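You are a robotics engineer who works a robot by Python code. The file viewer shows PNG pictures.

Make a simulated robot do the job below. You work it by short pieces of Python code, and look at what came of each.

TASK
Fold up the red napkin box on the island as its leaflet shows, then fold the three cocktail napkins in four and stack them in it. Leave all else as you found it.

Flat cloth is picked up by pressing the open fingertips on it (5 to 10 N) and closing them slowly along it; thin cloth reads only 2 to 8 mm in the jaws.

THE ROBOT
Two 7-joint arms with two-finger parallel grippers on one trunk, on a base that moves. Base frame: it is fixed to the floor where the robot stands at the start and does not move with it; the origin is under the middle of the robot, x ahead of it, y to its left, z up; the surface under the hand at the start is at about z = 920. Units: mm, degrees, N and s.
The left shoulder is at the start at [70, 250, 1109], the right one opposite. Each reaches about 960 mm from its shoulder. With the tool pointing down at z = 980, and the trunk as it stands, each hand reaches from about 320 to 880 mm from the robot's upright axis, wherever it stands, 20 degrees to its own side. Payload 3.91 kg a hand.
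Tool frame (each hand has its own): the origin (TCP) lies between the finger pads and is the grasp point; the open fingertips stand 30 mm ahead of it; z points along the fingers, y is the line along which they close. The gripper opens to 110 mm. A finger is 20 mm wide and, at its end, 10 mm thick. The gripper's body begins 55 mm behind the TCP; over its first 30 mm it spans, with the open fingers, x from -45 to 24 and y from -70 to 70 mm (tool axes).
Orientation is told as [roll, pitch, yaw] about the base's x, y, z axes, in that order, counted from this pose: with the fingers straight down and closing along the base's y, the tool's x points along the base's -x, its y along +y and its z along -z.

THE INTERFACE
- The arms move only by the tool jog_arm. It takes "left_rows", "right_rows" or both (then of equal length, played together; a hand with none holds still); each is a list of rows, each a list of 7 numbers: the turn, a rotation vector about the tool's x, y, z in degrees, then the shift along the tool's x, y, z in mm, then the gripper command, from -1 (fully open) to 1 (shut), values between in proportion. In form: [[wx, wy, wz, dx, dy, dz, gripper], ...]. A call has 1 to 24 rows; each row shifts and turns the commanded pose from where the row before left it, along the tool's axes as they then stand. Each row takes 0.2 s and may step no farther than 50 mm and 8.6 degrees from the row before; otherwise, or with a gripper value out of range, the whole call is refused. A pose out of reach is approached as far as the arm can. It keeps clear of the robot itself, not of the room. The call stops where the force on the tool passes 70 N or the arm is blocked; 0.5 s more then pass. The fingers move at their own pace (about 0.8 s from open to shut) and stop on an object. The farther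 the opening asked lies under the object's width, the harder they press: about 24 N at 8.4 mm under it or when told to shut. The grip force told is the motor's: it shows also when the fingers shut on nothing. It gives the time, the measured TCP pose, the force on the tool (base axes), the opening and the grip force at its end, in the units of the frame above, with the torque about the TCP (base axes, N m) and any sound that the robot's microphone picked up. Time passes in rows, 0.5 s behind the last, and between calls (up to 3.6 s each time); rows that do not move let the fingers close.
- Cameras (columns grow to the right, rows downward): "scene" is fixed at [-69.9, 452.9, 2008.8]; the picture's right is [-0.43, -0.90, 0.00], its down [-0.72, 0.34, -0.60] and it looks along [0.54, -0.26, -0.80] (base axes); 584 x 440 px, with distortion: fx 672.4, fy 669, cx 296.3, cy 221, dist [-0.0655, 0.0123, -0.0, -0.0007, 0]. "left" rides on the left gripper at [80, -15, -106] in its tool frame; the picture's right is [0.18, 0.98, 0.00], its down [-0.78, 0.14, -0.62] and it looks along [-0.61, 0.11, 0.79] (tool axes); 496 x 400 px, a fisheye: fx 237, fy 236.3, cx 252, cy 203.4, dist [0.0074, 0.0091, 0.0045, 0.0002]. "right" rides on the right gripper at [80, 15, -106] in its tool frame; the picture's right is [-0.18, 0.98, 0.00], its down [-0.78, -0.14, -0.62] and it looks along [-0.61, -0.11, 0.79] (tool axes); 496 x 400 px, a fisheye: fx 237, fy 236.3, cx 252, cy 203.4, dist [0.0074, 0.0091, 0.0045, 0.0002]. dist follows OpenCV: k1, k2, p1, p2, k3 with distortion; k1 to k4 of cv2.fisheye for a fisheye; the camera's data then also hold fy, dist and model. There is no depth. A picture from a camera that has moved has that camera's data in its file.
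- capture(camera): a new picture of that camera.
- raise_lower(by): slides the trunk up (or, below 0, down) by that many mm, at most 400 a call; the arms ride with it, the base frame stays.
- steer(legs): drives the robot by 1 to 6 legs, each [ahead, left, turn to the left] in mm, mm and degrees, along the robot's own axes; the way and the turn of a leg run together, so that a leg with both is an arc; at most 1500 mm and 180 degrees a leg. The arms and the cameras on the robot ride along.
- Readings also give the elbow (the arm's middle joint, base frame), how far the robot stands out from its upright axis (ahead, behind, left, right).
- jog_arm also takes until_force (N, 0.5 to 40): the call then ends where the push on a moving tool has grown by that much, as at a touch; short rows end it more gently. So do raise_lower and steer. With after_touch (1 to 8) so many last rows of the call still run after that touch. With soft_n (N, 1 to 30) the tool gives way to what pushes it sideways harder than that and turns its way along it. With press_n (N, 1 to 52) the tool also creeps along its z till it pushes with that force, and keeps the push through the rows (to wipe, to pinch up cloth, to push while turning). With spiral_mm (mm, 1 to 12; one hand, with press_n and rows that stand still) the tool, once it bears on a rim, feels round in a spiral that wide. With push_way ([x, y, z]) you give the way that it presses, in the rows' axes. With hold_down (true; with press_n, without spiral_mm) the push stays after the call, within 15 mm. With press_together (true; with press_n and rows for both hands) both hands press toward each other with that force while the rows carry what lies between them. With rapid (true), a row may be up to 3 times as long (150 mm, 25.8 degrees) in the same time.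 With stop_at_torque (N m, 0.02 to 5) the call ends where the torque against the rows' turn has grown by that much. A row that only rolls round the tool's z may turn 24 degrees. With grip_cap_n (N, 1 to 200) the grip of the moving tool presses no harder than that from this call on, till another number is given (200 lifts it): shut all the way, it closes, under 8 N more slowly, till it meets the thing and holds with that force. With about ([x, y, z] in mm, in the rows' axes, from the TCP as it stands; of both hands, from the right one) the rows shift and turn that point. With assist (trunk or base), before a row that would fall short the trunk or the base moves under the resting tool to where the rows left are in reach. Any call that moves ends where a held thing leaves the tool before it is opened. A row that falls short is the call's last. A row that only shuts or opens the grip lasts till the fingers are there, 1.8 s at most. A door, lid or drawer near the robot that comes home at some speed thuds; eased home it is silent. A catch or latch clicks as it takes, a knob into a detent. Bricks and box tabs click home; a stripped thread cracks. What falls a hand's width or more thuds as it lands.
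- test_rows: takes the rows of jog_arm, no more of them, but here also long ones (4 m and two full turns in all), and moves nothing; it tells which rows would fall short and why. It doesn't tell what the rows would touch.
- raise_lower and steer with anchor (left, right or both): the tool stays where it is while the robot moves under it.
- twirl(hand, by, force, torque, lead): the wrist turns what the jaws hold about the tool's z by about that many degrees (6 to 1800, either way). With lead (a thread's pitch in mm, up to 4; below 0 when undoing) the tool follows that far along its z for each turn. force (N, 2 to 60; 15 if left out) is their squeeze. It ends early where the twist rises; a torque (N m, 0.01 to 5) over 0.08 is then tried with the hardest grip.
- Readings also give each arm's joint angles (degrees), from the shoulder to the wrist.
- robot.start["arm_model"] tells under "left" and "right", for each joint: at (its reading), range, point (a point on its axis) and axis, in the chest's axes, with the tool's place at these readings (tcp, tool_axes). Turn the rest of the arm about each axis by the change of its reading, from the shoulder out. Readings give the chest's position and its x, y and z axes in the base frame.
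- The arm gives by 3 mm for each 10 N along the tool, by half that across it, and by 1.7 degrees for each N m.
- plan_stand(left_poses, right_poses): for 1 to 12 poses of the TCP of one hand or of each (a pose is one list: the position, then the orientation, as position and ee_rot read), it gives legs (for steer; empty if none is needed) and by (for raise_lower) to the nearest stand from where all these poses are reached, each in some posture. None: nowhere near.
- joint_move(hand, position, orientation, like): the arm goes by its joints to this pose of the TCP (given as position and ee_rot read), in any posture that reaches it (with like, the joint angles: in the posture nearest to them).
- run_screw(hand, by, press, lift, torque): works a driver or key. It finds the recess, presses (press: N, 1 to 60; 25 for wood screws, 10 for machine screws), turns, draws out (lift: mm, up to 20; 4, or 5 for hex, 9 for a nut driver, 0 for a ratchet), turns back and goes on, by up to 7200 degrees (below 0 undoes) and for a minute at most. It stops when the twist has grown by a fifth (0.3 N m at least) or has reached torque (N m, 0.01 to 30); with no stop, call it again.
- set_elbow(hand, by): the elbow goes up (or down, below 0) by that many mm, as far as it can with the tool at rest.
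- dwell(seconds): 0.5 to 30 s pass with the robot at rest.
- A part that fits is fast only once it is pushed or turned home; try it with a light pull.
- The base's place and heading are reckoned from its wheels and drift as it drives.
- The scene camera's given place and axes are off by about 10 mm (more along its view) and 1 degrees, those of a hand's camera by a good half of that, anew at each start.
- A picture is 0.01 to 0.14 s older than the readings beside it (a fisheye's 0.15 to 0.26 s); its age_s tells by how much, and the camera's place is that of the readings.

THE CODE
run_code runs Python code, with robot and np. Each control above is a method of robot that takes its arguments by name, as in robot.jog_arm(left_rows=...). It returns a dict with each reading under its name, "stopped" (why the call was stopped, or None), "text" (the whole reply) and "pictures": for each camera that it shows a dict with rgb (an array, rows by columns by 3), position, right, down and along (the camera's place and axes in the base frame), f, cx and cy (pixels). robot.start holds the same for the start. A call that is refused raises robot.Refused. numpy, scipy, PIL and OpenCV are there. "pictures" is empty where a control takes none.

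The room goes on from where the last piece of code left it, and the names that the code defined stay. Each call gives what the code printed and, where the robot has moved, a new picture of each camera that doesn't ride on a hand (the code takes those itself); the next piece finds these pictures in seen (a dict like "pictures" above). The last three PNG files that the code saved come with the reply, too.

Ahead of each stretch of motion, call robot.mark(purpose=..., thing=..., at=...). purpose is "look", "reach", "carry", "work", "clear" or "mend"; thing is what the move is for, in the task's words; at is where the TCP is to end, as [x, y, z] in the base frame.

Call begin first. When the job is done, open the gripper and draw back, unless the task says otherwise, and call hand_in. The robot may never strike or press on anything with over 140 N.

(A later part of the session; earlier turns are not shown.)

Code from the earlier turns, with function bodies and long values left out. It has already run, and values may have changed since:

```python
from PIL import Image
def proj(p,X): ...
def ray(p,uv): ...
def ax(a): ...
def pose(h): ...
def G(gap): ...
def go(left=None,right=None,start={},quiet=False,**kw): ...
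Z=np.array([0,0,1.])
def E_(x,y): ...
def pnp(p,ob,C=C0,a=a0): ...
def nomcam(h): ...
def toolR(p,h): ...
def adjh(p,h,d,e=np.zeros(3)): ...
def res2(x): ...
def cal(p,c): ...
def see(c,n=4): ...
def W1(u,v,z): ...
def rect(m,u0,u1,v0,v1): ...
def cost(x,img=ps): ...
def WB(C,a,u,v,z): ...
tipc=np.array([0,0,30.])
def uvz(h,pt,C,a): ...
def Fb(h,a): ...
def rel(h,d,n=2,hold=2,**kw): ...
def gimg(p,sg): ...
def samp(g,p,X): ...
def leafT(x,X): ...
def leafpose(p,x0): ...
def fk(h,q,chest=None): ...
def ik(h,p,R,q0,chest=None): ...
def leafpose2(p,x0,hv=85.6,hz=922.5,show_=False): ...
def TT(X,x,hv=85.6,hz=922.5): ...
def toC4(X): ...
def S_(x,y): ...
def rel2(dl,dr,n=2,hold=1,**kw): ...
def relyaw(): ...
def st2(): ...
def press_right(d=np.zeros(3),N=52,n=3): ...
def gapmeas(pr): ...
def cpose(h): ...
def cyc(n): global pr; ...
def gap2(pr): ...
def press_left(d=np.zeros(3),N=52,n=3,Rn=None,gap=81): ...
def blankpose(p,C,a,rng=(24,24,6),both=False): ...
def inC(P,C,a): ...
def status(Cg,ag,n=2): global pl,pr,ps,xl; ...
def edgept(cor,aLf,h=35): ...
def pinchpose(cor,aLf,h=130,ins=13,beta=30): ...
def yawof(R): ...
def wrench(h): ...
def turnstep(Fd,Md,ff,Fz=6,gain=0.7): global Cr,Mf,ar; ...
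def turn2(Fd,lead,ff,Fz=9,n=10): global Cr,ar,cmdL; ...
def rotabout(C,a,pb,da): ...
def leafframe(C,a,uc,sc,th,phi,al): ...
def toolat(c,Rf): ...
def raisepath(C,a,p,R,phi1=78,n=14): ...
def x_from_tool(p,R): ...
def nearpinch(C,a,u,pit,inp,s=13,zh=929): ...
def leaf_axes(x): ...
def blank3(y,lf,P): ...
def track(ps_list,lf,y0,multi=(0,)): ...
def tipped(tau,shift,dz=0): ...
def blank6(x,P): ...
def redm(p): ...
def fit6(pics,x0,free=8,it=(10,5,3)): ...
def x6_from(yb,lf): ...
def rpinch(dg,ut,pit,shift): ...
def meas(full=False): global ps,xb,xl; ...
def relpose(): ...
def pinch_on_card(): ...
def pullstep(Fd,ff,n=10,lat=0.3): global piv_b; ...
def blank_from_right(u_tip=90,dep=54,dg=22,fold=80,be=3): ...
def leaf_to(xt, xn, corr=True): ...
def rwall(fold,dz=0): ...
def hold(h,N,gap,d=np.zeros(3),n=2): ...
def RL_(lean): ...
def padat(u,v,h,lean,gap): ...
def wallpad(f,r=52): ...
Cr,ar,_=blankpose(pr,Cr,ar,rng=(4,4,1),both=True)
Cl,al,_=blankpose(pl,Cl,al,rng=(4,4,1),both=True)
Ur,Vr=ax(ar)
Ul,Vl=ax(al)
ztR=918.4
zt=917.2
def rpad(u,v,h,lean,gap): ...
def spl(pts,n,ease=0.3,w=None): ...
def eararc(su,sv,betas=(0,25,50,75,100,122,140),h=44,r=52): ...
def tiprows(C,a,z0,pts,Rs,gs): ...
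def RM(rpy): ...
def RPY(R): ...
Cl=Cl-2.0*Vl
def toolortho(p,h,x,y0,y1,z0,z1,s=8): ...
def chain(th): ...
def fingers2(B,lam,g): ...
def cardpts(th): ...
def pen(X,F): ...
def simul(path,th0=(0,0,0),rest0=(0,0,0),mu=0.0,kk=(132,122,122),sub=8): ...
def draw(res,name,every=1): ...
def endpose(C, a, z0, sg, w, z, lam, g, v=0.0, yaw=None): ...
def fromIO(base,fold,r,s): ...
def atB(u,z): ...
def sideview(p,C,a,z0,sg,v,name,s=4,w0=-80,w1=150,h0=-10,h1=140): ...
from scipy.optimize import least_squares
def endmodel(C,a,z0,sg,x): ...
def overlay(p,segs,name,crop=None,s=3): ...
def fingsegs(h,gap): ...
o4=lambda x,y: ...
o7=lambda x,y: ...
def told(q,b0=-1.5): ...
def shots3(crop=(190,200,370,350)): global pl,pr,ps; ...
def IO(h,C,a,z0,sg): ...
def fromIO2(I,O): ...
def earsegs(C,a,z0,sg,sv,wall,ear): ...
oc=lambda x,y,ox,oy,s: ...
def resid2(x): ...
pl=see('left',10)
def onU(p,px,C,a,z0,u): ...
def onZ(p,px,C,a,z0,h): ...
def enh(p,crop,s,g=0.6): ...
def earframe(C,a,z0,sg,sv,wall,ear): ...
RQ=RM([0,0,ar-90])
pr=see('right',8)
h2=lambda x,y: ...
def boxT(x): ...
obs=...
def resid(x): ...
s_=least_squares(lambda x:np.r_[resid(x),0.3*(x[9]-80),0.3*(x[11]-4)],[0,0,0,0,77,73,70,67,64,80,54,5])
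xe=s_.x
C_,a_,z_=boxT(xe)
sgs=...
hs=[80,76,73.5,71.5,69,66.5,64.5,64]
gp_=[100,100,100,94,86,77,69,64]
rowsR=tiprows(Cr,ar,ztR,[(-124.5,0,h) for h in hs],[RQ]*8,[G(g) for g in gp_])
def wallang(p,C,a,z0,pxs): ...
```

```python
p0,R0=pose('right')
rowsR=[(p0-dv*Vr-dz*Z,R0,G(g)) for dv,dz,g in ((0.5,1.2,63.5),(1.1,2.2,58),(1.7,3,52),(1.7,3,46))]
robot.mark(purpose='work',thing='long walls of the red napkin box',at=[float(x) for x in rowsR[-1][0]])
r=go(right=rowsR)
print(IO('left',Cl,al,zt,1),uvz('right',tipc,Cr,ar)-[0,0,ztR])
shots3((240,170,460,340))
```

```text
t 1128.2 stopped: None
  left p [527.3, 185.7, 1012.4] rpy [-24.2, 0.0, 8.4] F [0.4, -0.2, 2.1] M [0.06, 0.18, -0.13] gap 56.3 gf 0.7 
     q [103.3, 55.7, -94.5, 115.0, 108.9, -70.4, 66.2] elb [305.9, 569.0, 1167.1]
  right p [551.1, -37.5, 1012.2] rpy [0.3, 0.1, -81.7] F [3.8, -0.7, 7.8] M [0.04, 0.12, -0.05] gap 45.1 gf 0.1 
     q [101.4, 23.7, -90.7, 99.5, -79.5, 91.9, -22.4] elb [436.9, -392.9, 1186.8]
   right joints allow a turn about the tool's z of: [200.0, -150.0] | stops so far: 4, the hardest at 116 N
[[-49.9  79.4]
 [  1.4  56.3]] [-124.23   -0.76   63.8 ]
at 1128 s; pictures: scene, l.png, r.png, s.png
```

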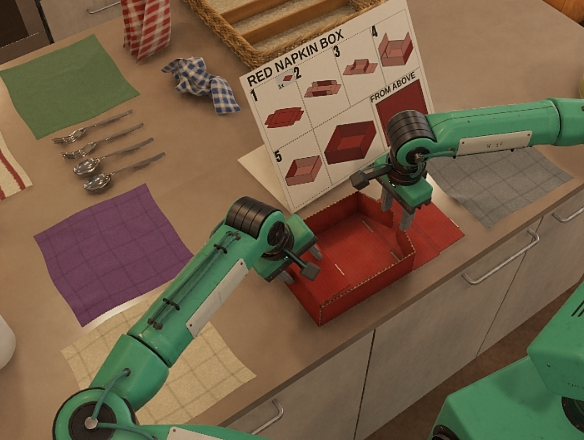

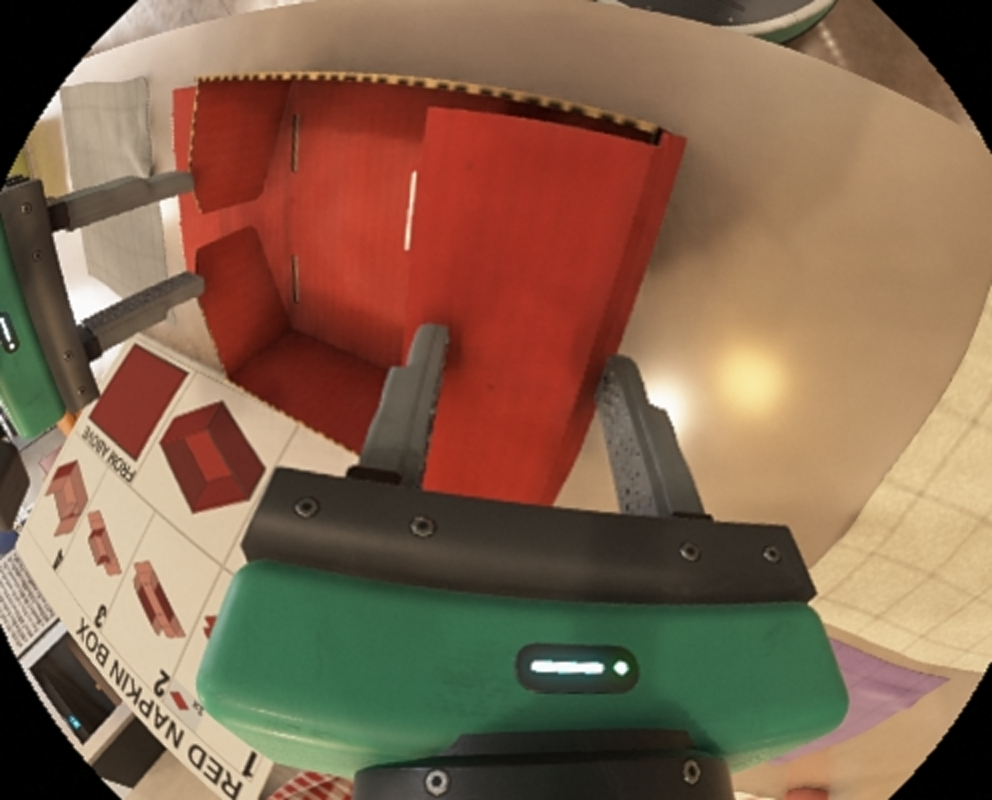

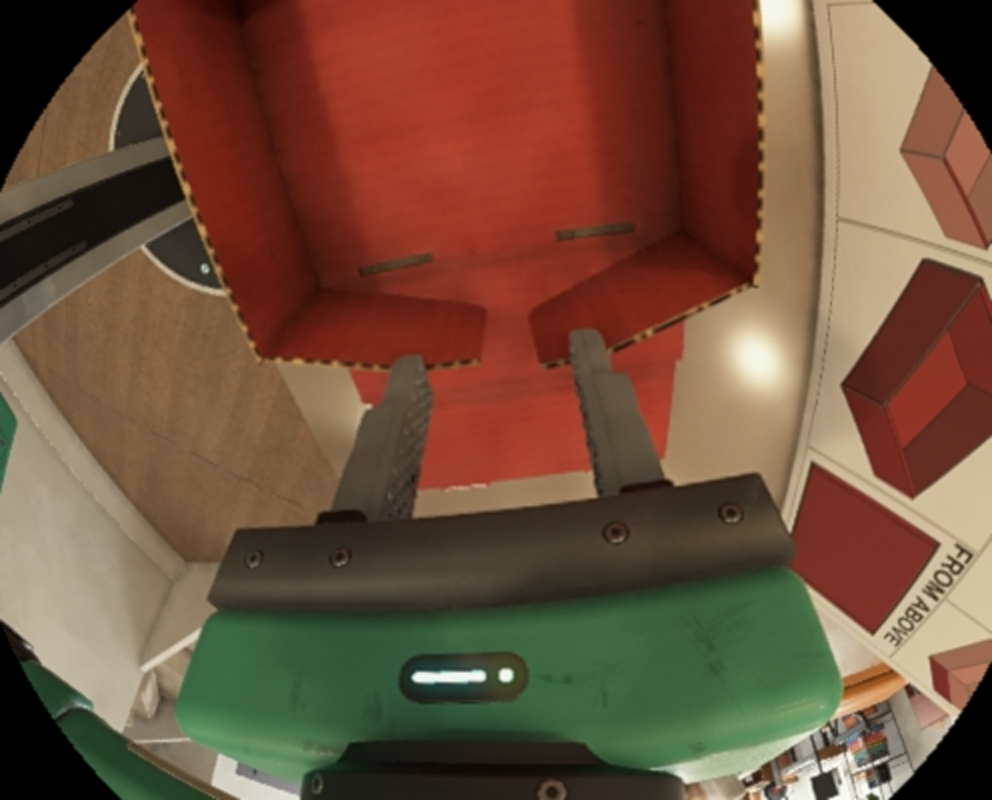

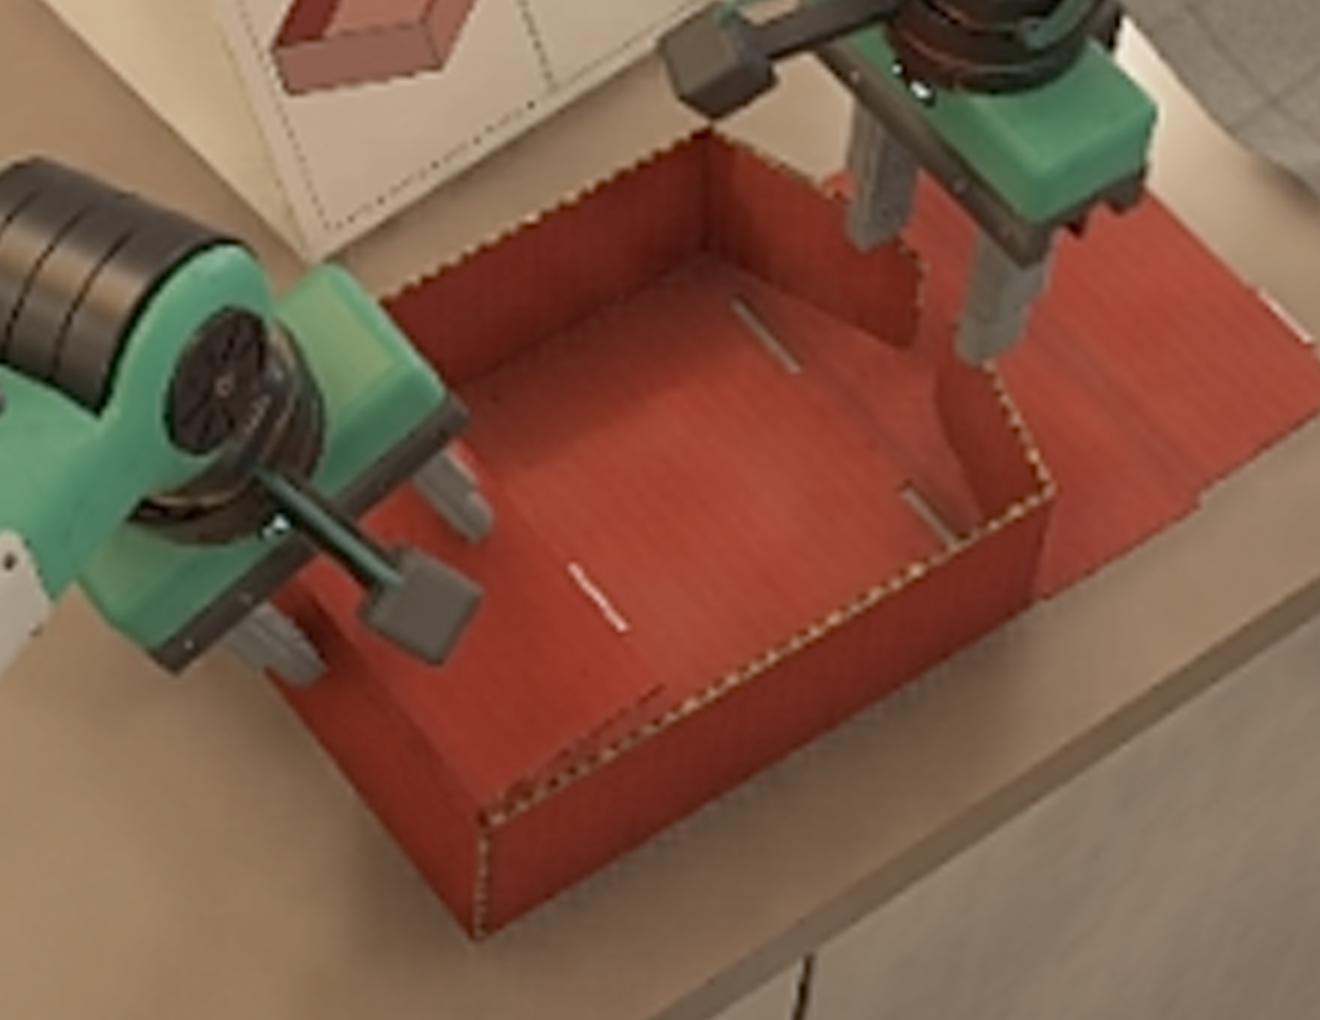

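```python
print(wallang(pr,C_,a_,z_,[h2(260,359),h2(756,284),h2(140,40),h2(761,100)]),wallang(pl,Cl+1.5*Vl,al,zt-1.6,[h2(658,130),h2(440,84),h2(226,375)]))
io=IO('left',Cl,al,zt,1)
keys=[np.r_[io[0],io[1]],(-49.5,69,2.4,53),(-47,57,2.4,47),(-40,42,2.0,37)]
pth=spl(np.array([(k[0],k[1],0,k[2],k[3]) for k in keys]),10,ease=0.0,w=[1.5,1.3,1,0.9])
rows=[endpose(Cl,al,zt,1,*fromIO2(q[:2],q[3:])) for q in pth]
robot.mark(purpose='work',thing='left inner wall of the red napkin box',at=[float(x) for x in rows[-1][0]])
r=go(left=rows,until_force=12)
print(IO('left',Cl,al,zt,1))
shots3((240,170,460,340))
```

```text
[(-1, np.float64(89.3)), (1, np.float64(85.1)), (-1, np.float64(89.9)), (1, np.float64(85.1))] [(-1, np.float64(89.6)), (-1, np.float64(89.5)), (1, np.float64(85.8))]
t 1130.6 stopped: None
  left p [526.3, 181.4, 987.2] rpy [-6.7, 0.0, 8.5] F [1.0, -0.2, 2.5] M [-0.01, 0.07, -0.02] gap 42.6 gf 0.6 
     q [105.9, 47.2, -99.4, 113.6, 102.4, -81.4, 73.6] elb [346.0, 530.2, 1187.9]
  right p [550.7, -38.0, 1011.9] rpy [0.3, 0.1, -81.7] F [2.8, -1.0, 7.2] M [0.02, 0.05, -0.02] gap 45.1 gf 0.0 
     q [101.4, 23.8, -90.7, 99.6, -79.5, 91.9, -22.3] elb [436.9, -392.9, 1186.8]
   left joints allow a turn about the tool's z of: [240.0, -100.0] | stops so far: 4, the hardest at 116 N
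[[-40.7  42.7]
 [  1.6  37.7]]
at 1131 s; pictures: scene, l.png, r.png, s.png
```

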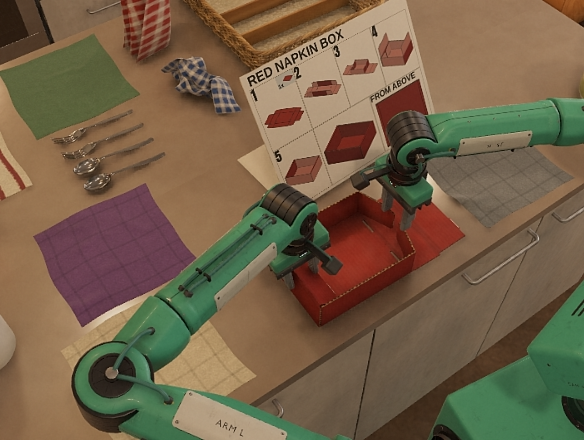

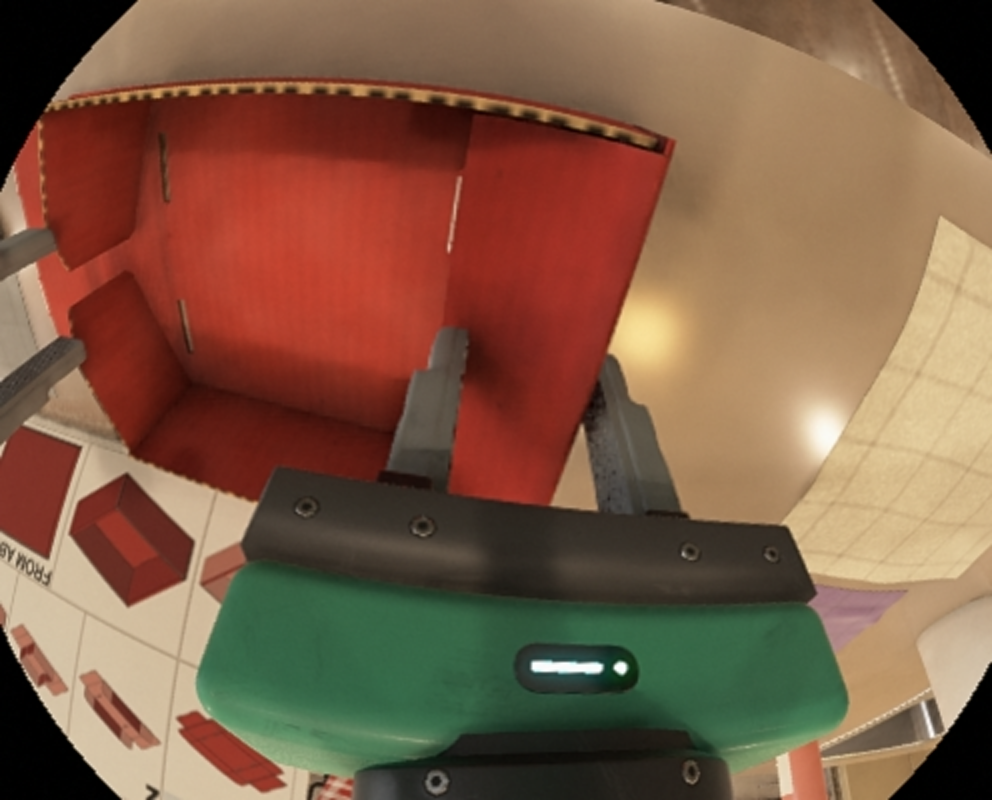

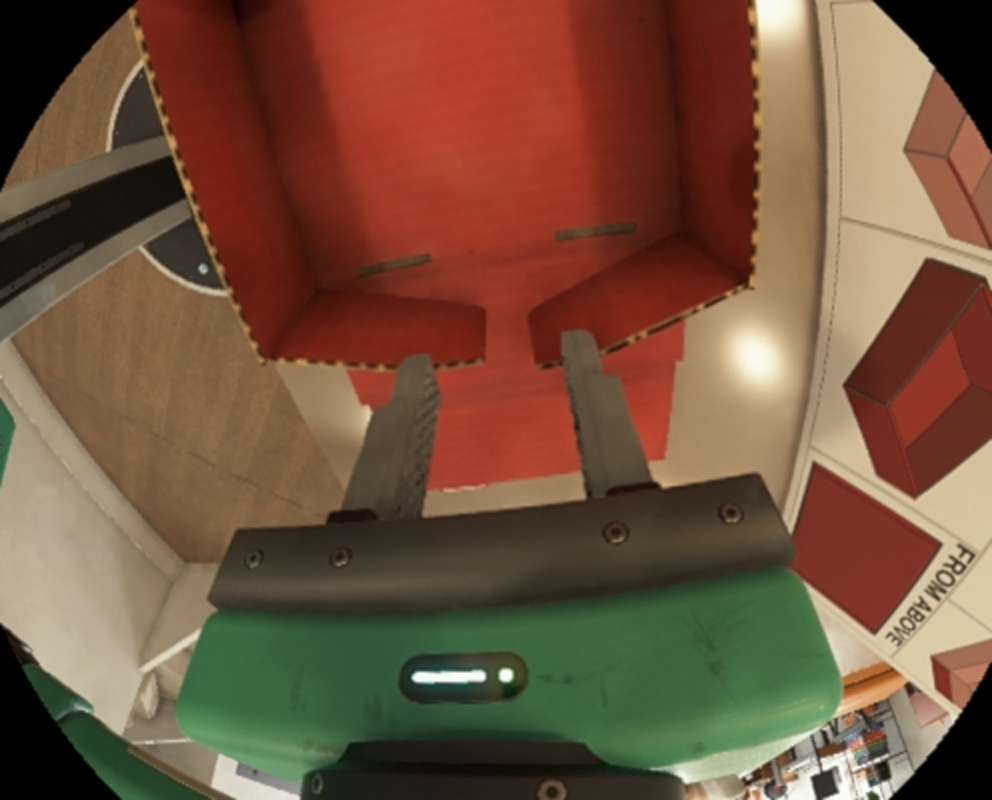

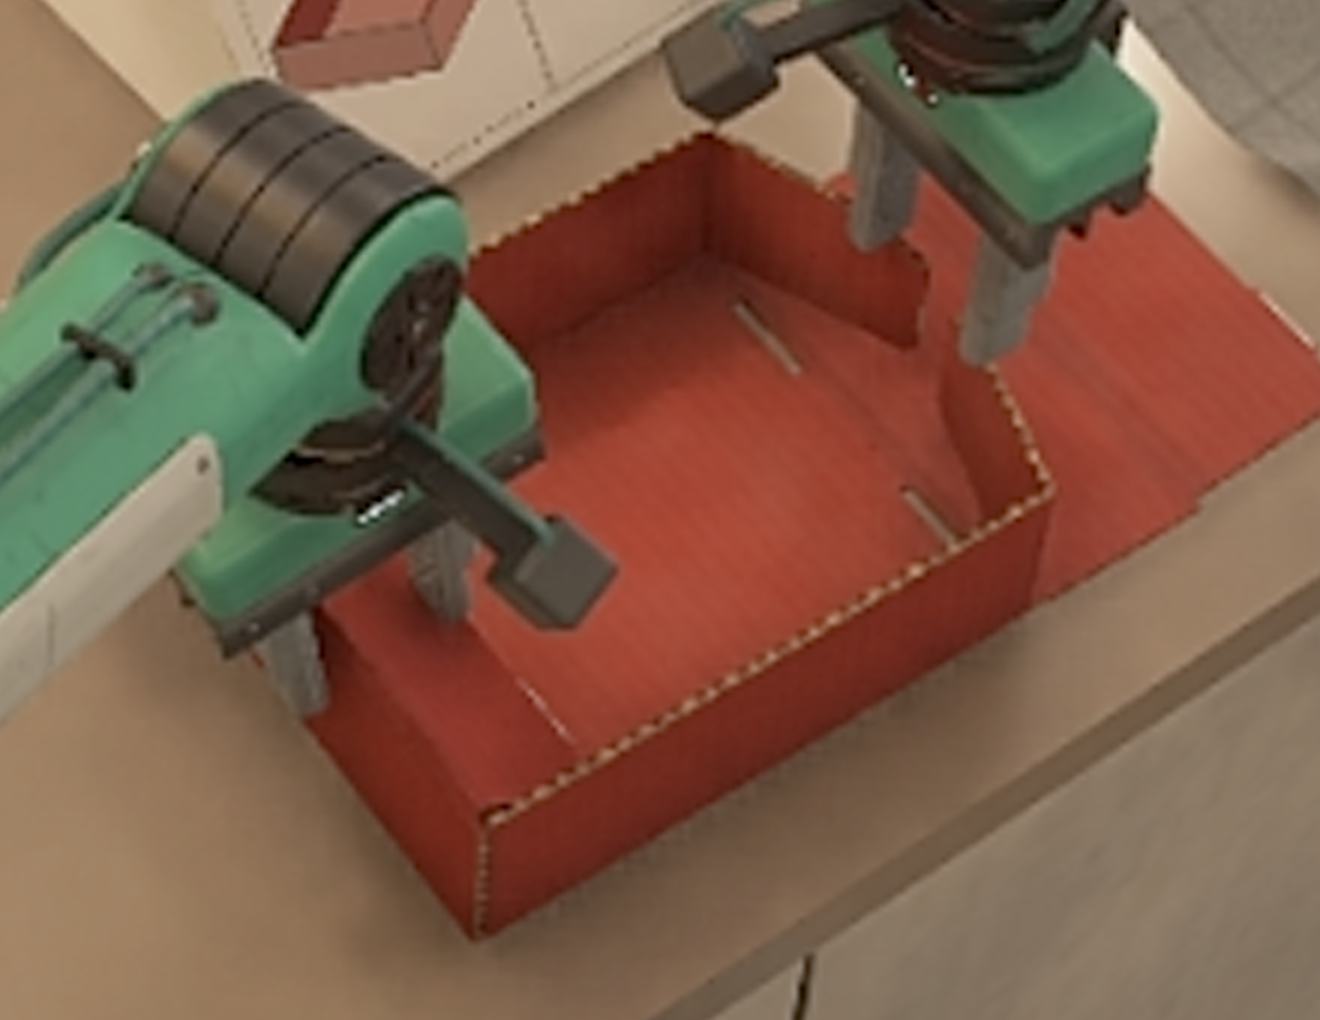

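```python
io=IO('left',Cl,al,zt,1)
keys=[np.r_[io[0],io[1]],(-31,33,1.6,31),(-20,27,1.6,26.5),(-9.5,25,1.6,25)]
pth=spl(np.array([(k[0],k[1],0,k[2],k[3]) for k in keys]),7,ease=0.2)
rows=[endpose(Cl,al,zt,1,*fromIO2(q[:2],q[3:])) for q in pth]
rows=[(p,R,g) for (p,R,_),g in zip(rows+rows[-1:],[G(42.5)]+[q[2] for q in rows])]
robot.mark(purpose='work',thing='left inner wall of the red napkin box',at=[float(x) for x in rows[-1][0]])
r=go(left=rows,until_force=20,quiet=True); print(r['text'])
print(IO('left',Cl,al,zt,1))
shots3((240,170,460,340))
```

```text
t: 1132.8
left_position: [523.8, 192.6, 972.6]
left_ee_rot: [-0.2, -0.1, 8.3]
left_contact_force: [0.5, -1.4, 3.8]
left_moment: [-0.01, 0.01, 0.0]
left_finger_gap: 16.8
left_finger_force: 15.2
left_joint angles: [106.7, 45.6, -102.7, 113.5, 100.2, -84.6, 74.5]
left_elbow: [352.9, 521.8, 1194.1]
right_position: [549.9, -38.0, 1011.8]
right_ee_rot: [0.2, 0.1, -81.6]
right_contact_force: [-0.1, -1.0, 6.6]
right_moment: [0.06, 0.11, -0.01]
right_finger_gap: 46.1
right_finger_force: 0.0
right_joint angles: [101.3, 23.8, -90.7, 99.7, -79.5, 91.8, -22.4]
right_elbow: [436.9, -392.9, 1186.8]
left joints allow a turn about the tool's z of: [240.0, -100.0]
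trunk travel left (down, up): [-549.0, 391.0]
robot x, y, heading: [3.3, 1.4, 0.2]
stands out: [610.0, 290.0, 600.0, 460.0]
chest position: [3.8, 0.5, 1113.5]
chest axes: [[1.0, 0.0002, -0.0033], [-0.0002, 1.0, -0.0003], [0.0033, 0.0003, 1.0]]
stops so far: 4, the hardest at 116 N
[[-13.1  25.4]
 [  3.7  25.4]]
at 1133 s; pictures: scene, l.png, r.png, s.png
```

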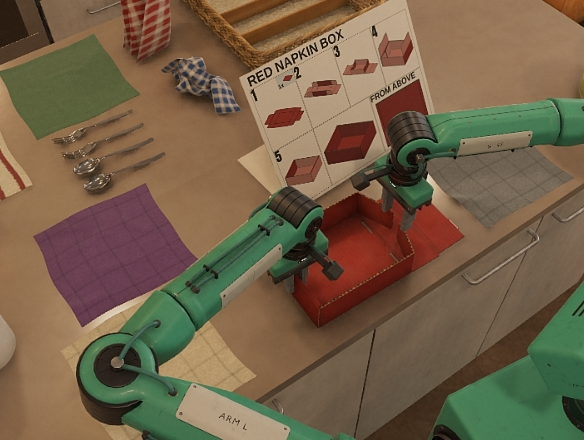

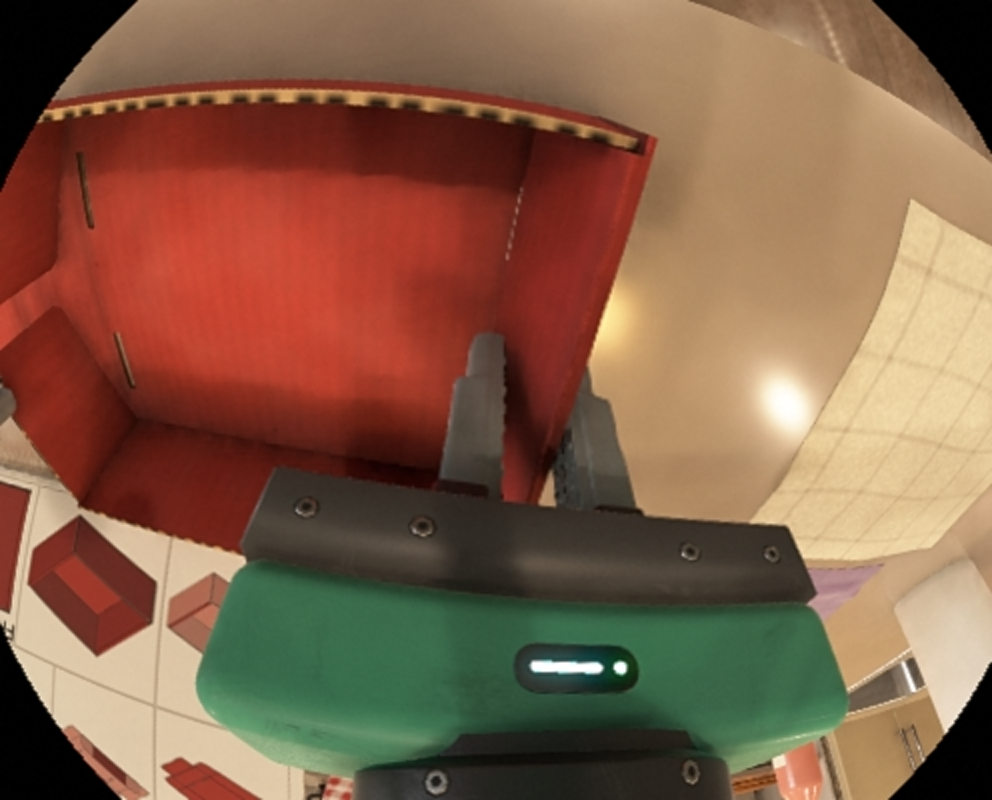

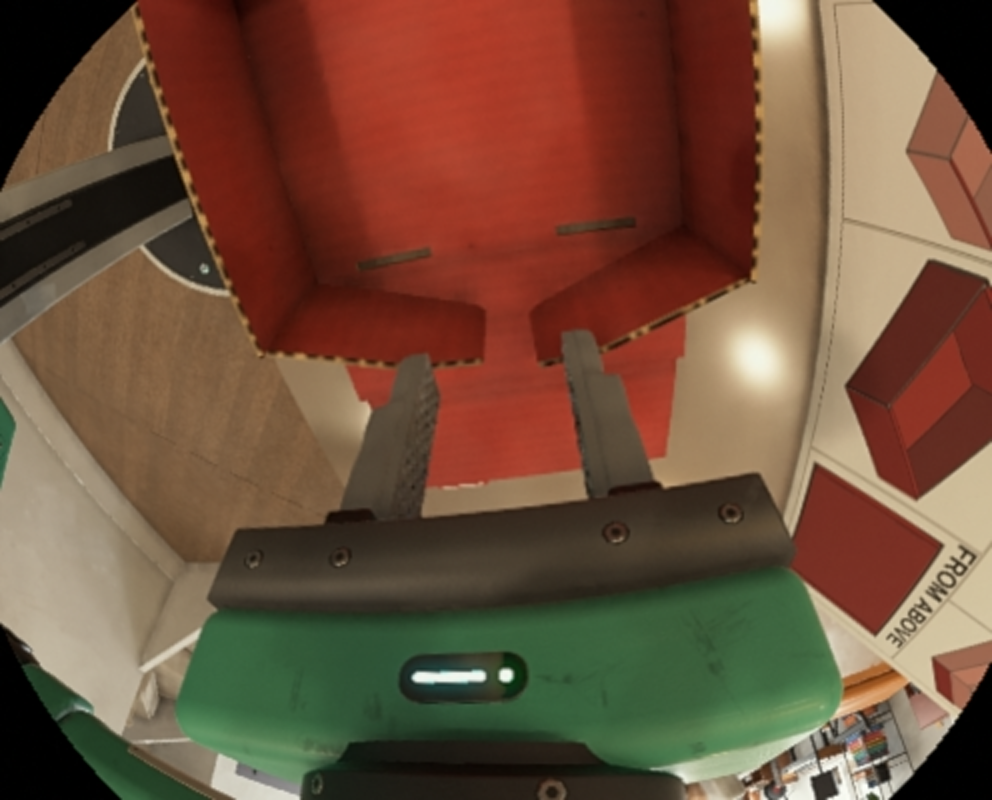

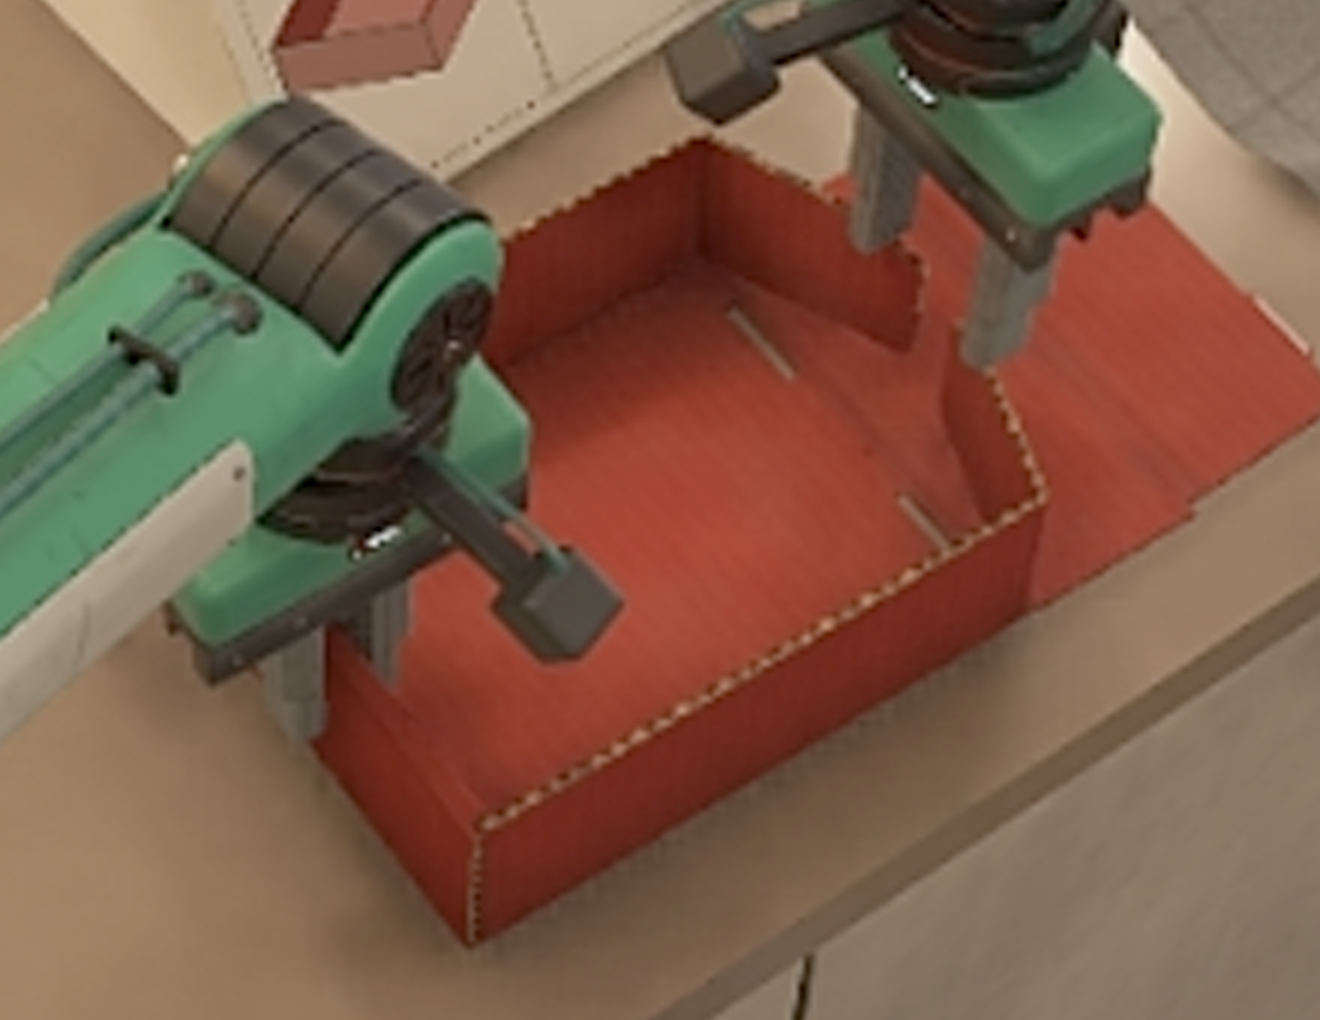

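```python
p0,R0=pose('left')
rows=[(p0+1.0*Ul+0.5*Z,R0,G(6)),(p0+2.0*Ul+1*Z,R0,1.0),(p0+2.0*Ul+1*Z,R0,1.0),(p0+2.0*Ul+1*Z,R0,1.0)]
robot.mark(purpose='work',thing='left inner wall of the red napkin box',at=[float(x) for x in rows[-1][0]])
r=go(left=rows,quiet=True); print(r['text'])
print(IO('left',Cl,al,zt,1))
shots3((240,170,460,340))
```

```text
t: 1134.9
left_position: [522.3, 196.0, 972.4]
left_ee_rot: [-0.1, -0.1, 8.5]
left_contact_force: [1.2, 2.5, -0.4]
left_mean force: [0.63, 1.12, -0.36]
left_moment: [0.14, 0.05, 0.03]
left_finger_gap: 8.8
left_finger_force: 21.5
left_joint angles: [106.8, 46.1, -102.7, 113.9, 100.1, -84.8, 74.6]
left_elbow: [350.1, 525.0, 1193.9]
right_position: [550.0, -37.8, 1011.6]
right_ee_rot: [0.1, 0.0, -81.6]
right_contact_force: [-0.2, -1.7, 6.5]
right_mean force: [-0.27, -1.57, 6.44]
right_moment: [0.01, 0.13, -0.01]
right_finger_gap: 45.4
right_finger_force: 0.0
right_joint angles: [101.3, 23.8, -90.7, 99.7, -79.4, 91.9, -22.4]
right_elbow: [436.9, -392.9, 1186.8]
left joints allow a turn about the tool's z of: [240.0, -100.0]
trunk travel left (down, up): [-549.0, 391.0]
robot x, y, heading: [3.3, 1.4, 0.2]
stands out: [610.0, 290.0, 600.0, 460.0]
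chest position: [4.2, 1.0, 1113.5]
chest axes: [[1.0, 0.0001, -0.0037], [-0.0001, 1.0, -0.0008], [0.0037, 0.0008, 1.0]]
stops so far: 4, the hardest at 116 N
[[-5.5 25.2]
 [ 3.3 25.2]]
at 1135 s; pictures: scene, l.png, r.png, s.png
```

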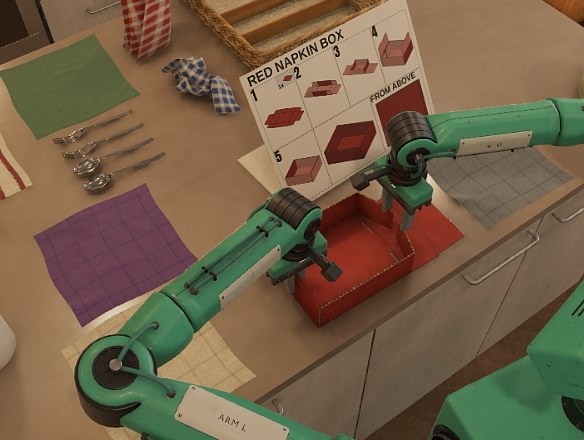

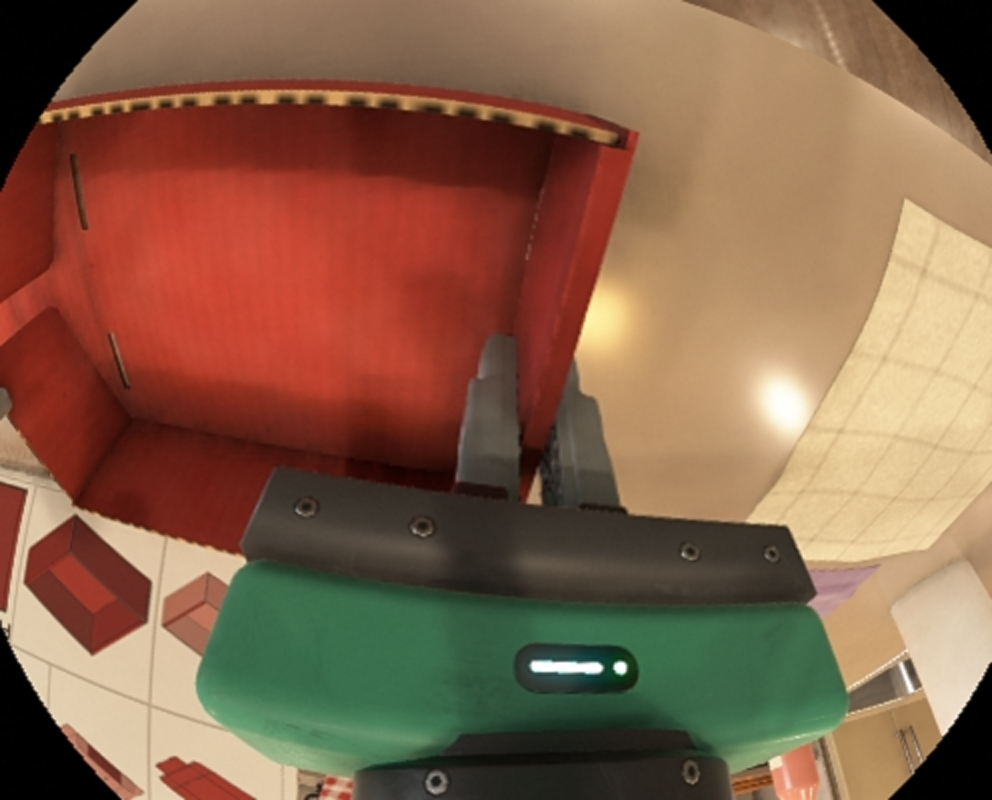

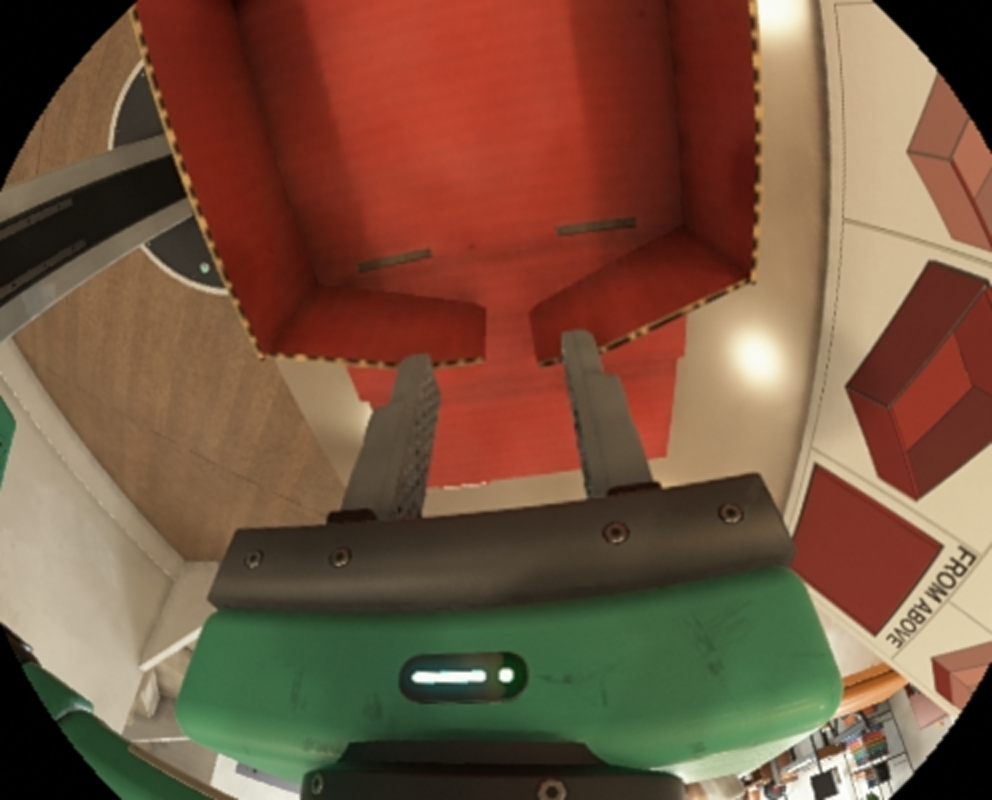

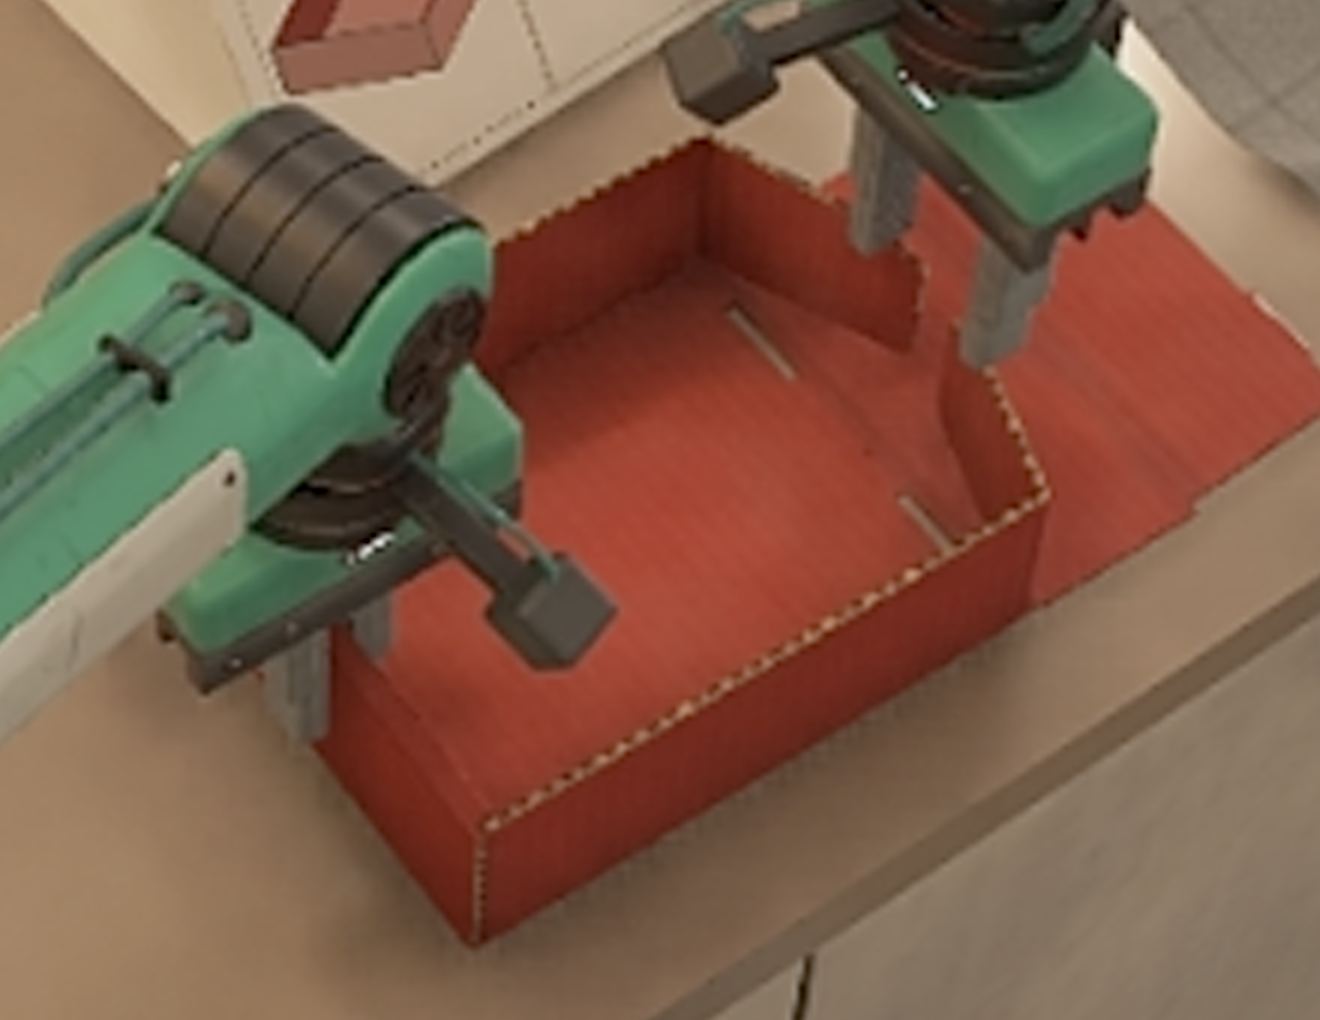

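```python
p0,R0=pose('left')
rows=[(p0,R0,1.0)]*7
robot.mark(purpose='work',thing='left inner wall of the red napkin box',at=[float(x) for x in p0-3*Z])
r=go(left=rows,quiet=True,press_n=24); print(r['text'])
print(IO('left',Cl,al,zt,1))
shots3((240,170,460,340))
pl=see('left',8); Image.fromarray(enh(pl,(220,40,340,260),5,0.55)).save('r.png')
```

```text
t: 1136.8
left_position: [522.6, 196.3, 971.5]
left_ee_rot: [0.0, -0.1, 8.4]
left_contact_force: [-2.5, 4.3, 23.9]
left_mean force: [-1.12, 4.31, 19.63]
left_moment: [0.21, 0.24, 0.03]
left_finger_gap: 8.3
left_finger_force: 20.6
left_joint angles: [106.4, 46.0, -102.6, 113.6, 99.9, -84.8, 74.4]
left_elbow: [351.0, 524.0, 1191.9]
right_position: [549.8, -38.0, 1011.7]
right_ee_rot: [0.3, 0.1, -81.7]
right_contact_force: [2.8, -0.8, 5.6]
right_mean force: [2.61, -0.93, 5.53]
right_moment: [0.06, 0.06, -0.02]
right_finger_gap: 45.4
right_finger_force: 0.0
right_joint angles: [101.2, 23.7, -90.8, 99.5, -79.6, 91.7, -22.5]
right_elbow: [437.0, -393.1, 1186.0]
left joints allow a turn about the tool's z of: [240.0, -100.0]
trunk travel left (down, up): [-549.0, 391.0]
robot x, y, heading: [3.3, 1.4, 0.2]
stands out: [610.0, 290.0, 600.0, 460.0]
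chest position: [2.1, 0.6, 1113.6]
chest axes: [[1.0, 0.0, -0.0018], [0.0, 1.0, -0.0005], [0.0018, 0.0005, 1.0]]
stops so far: 4, the hardest at 116 N
[[-5.  24.3]
 [ 3.3 24.3]]
at 1137 s; pictures: scene, l.png, s.png, r.png
```

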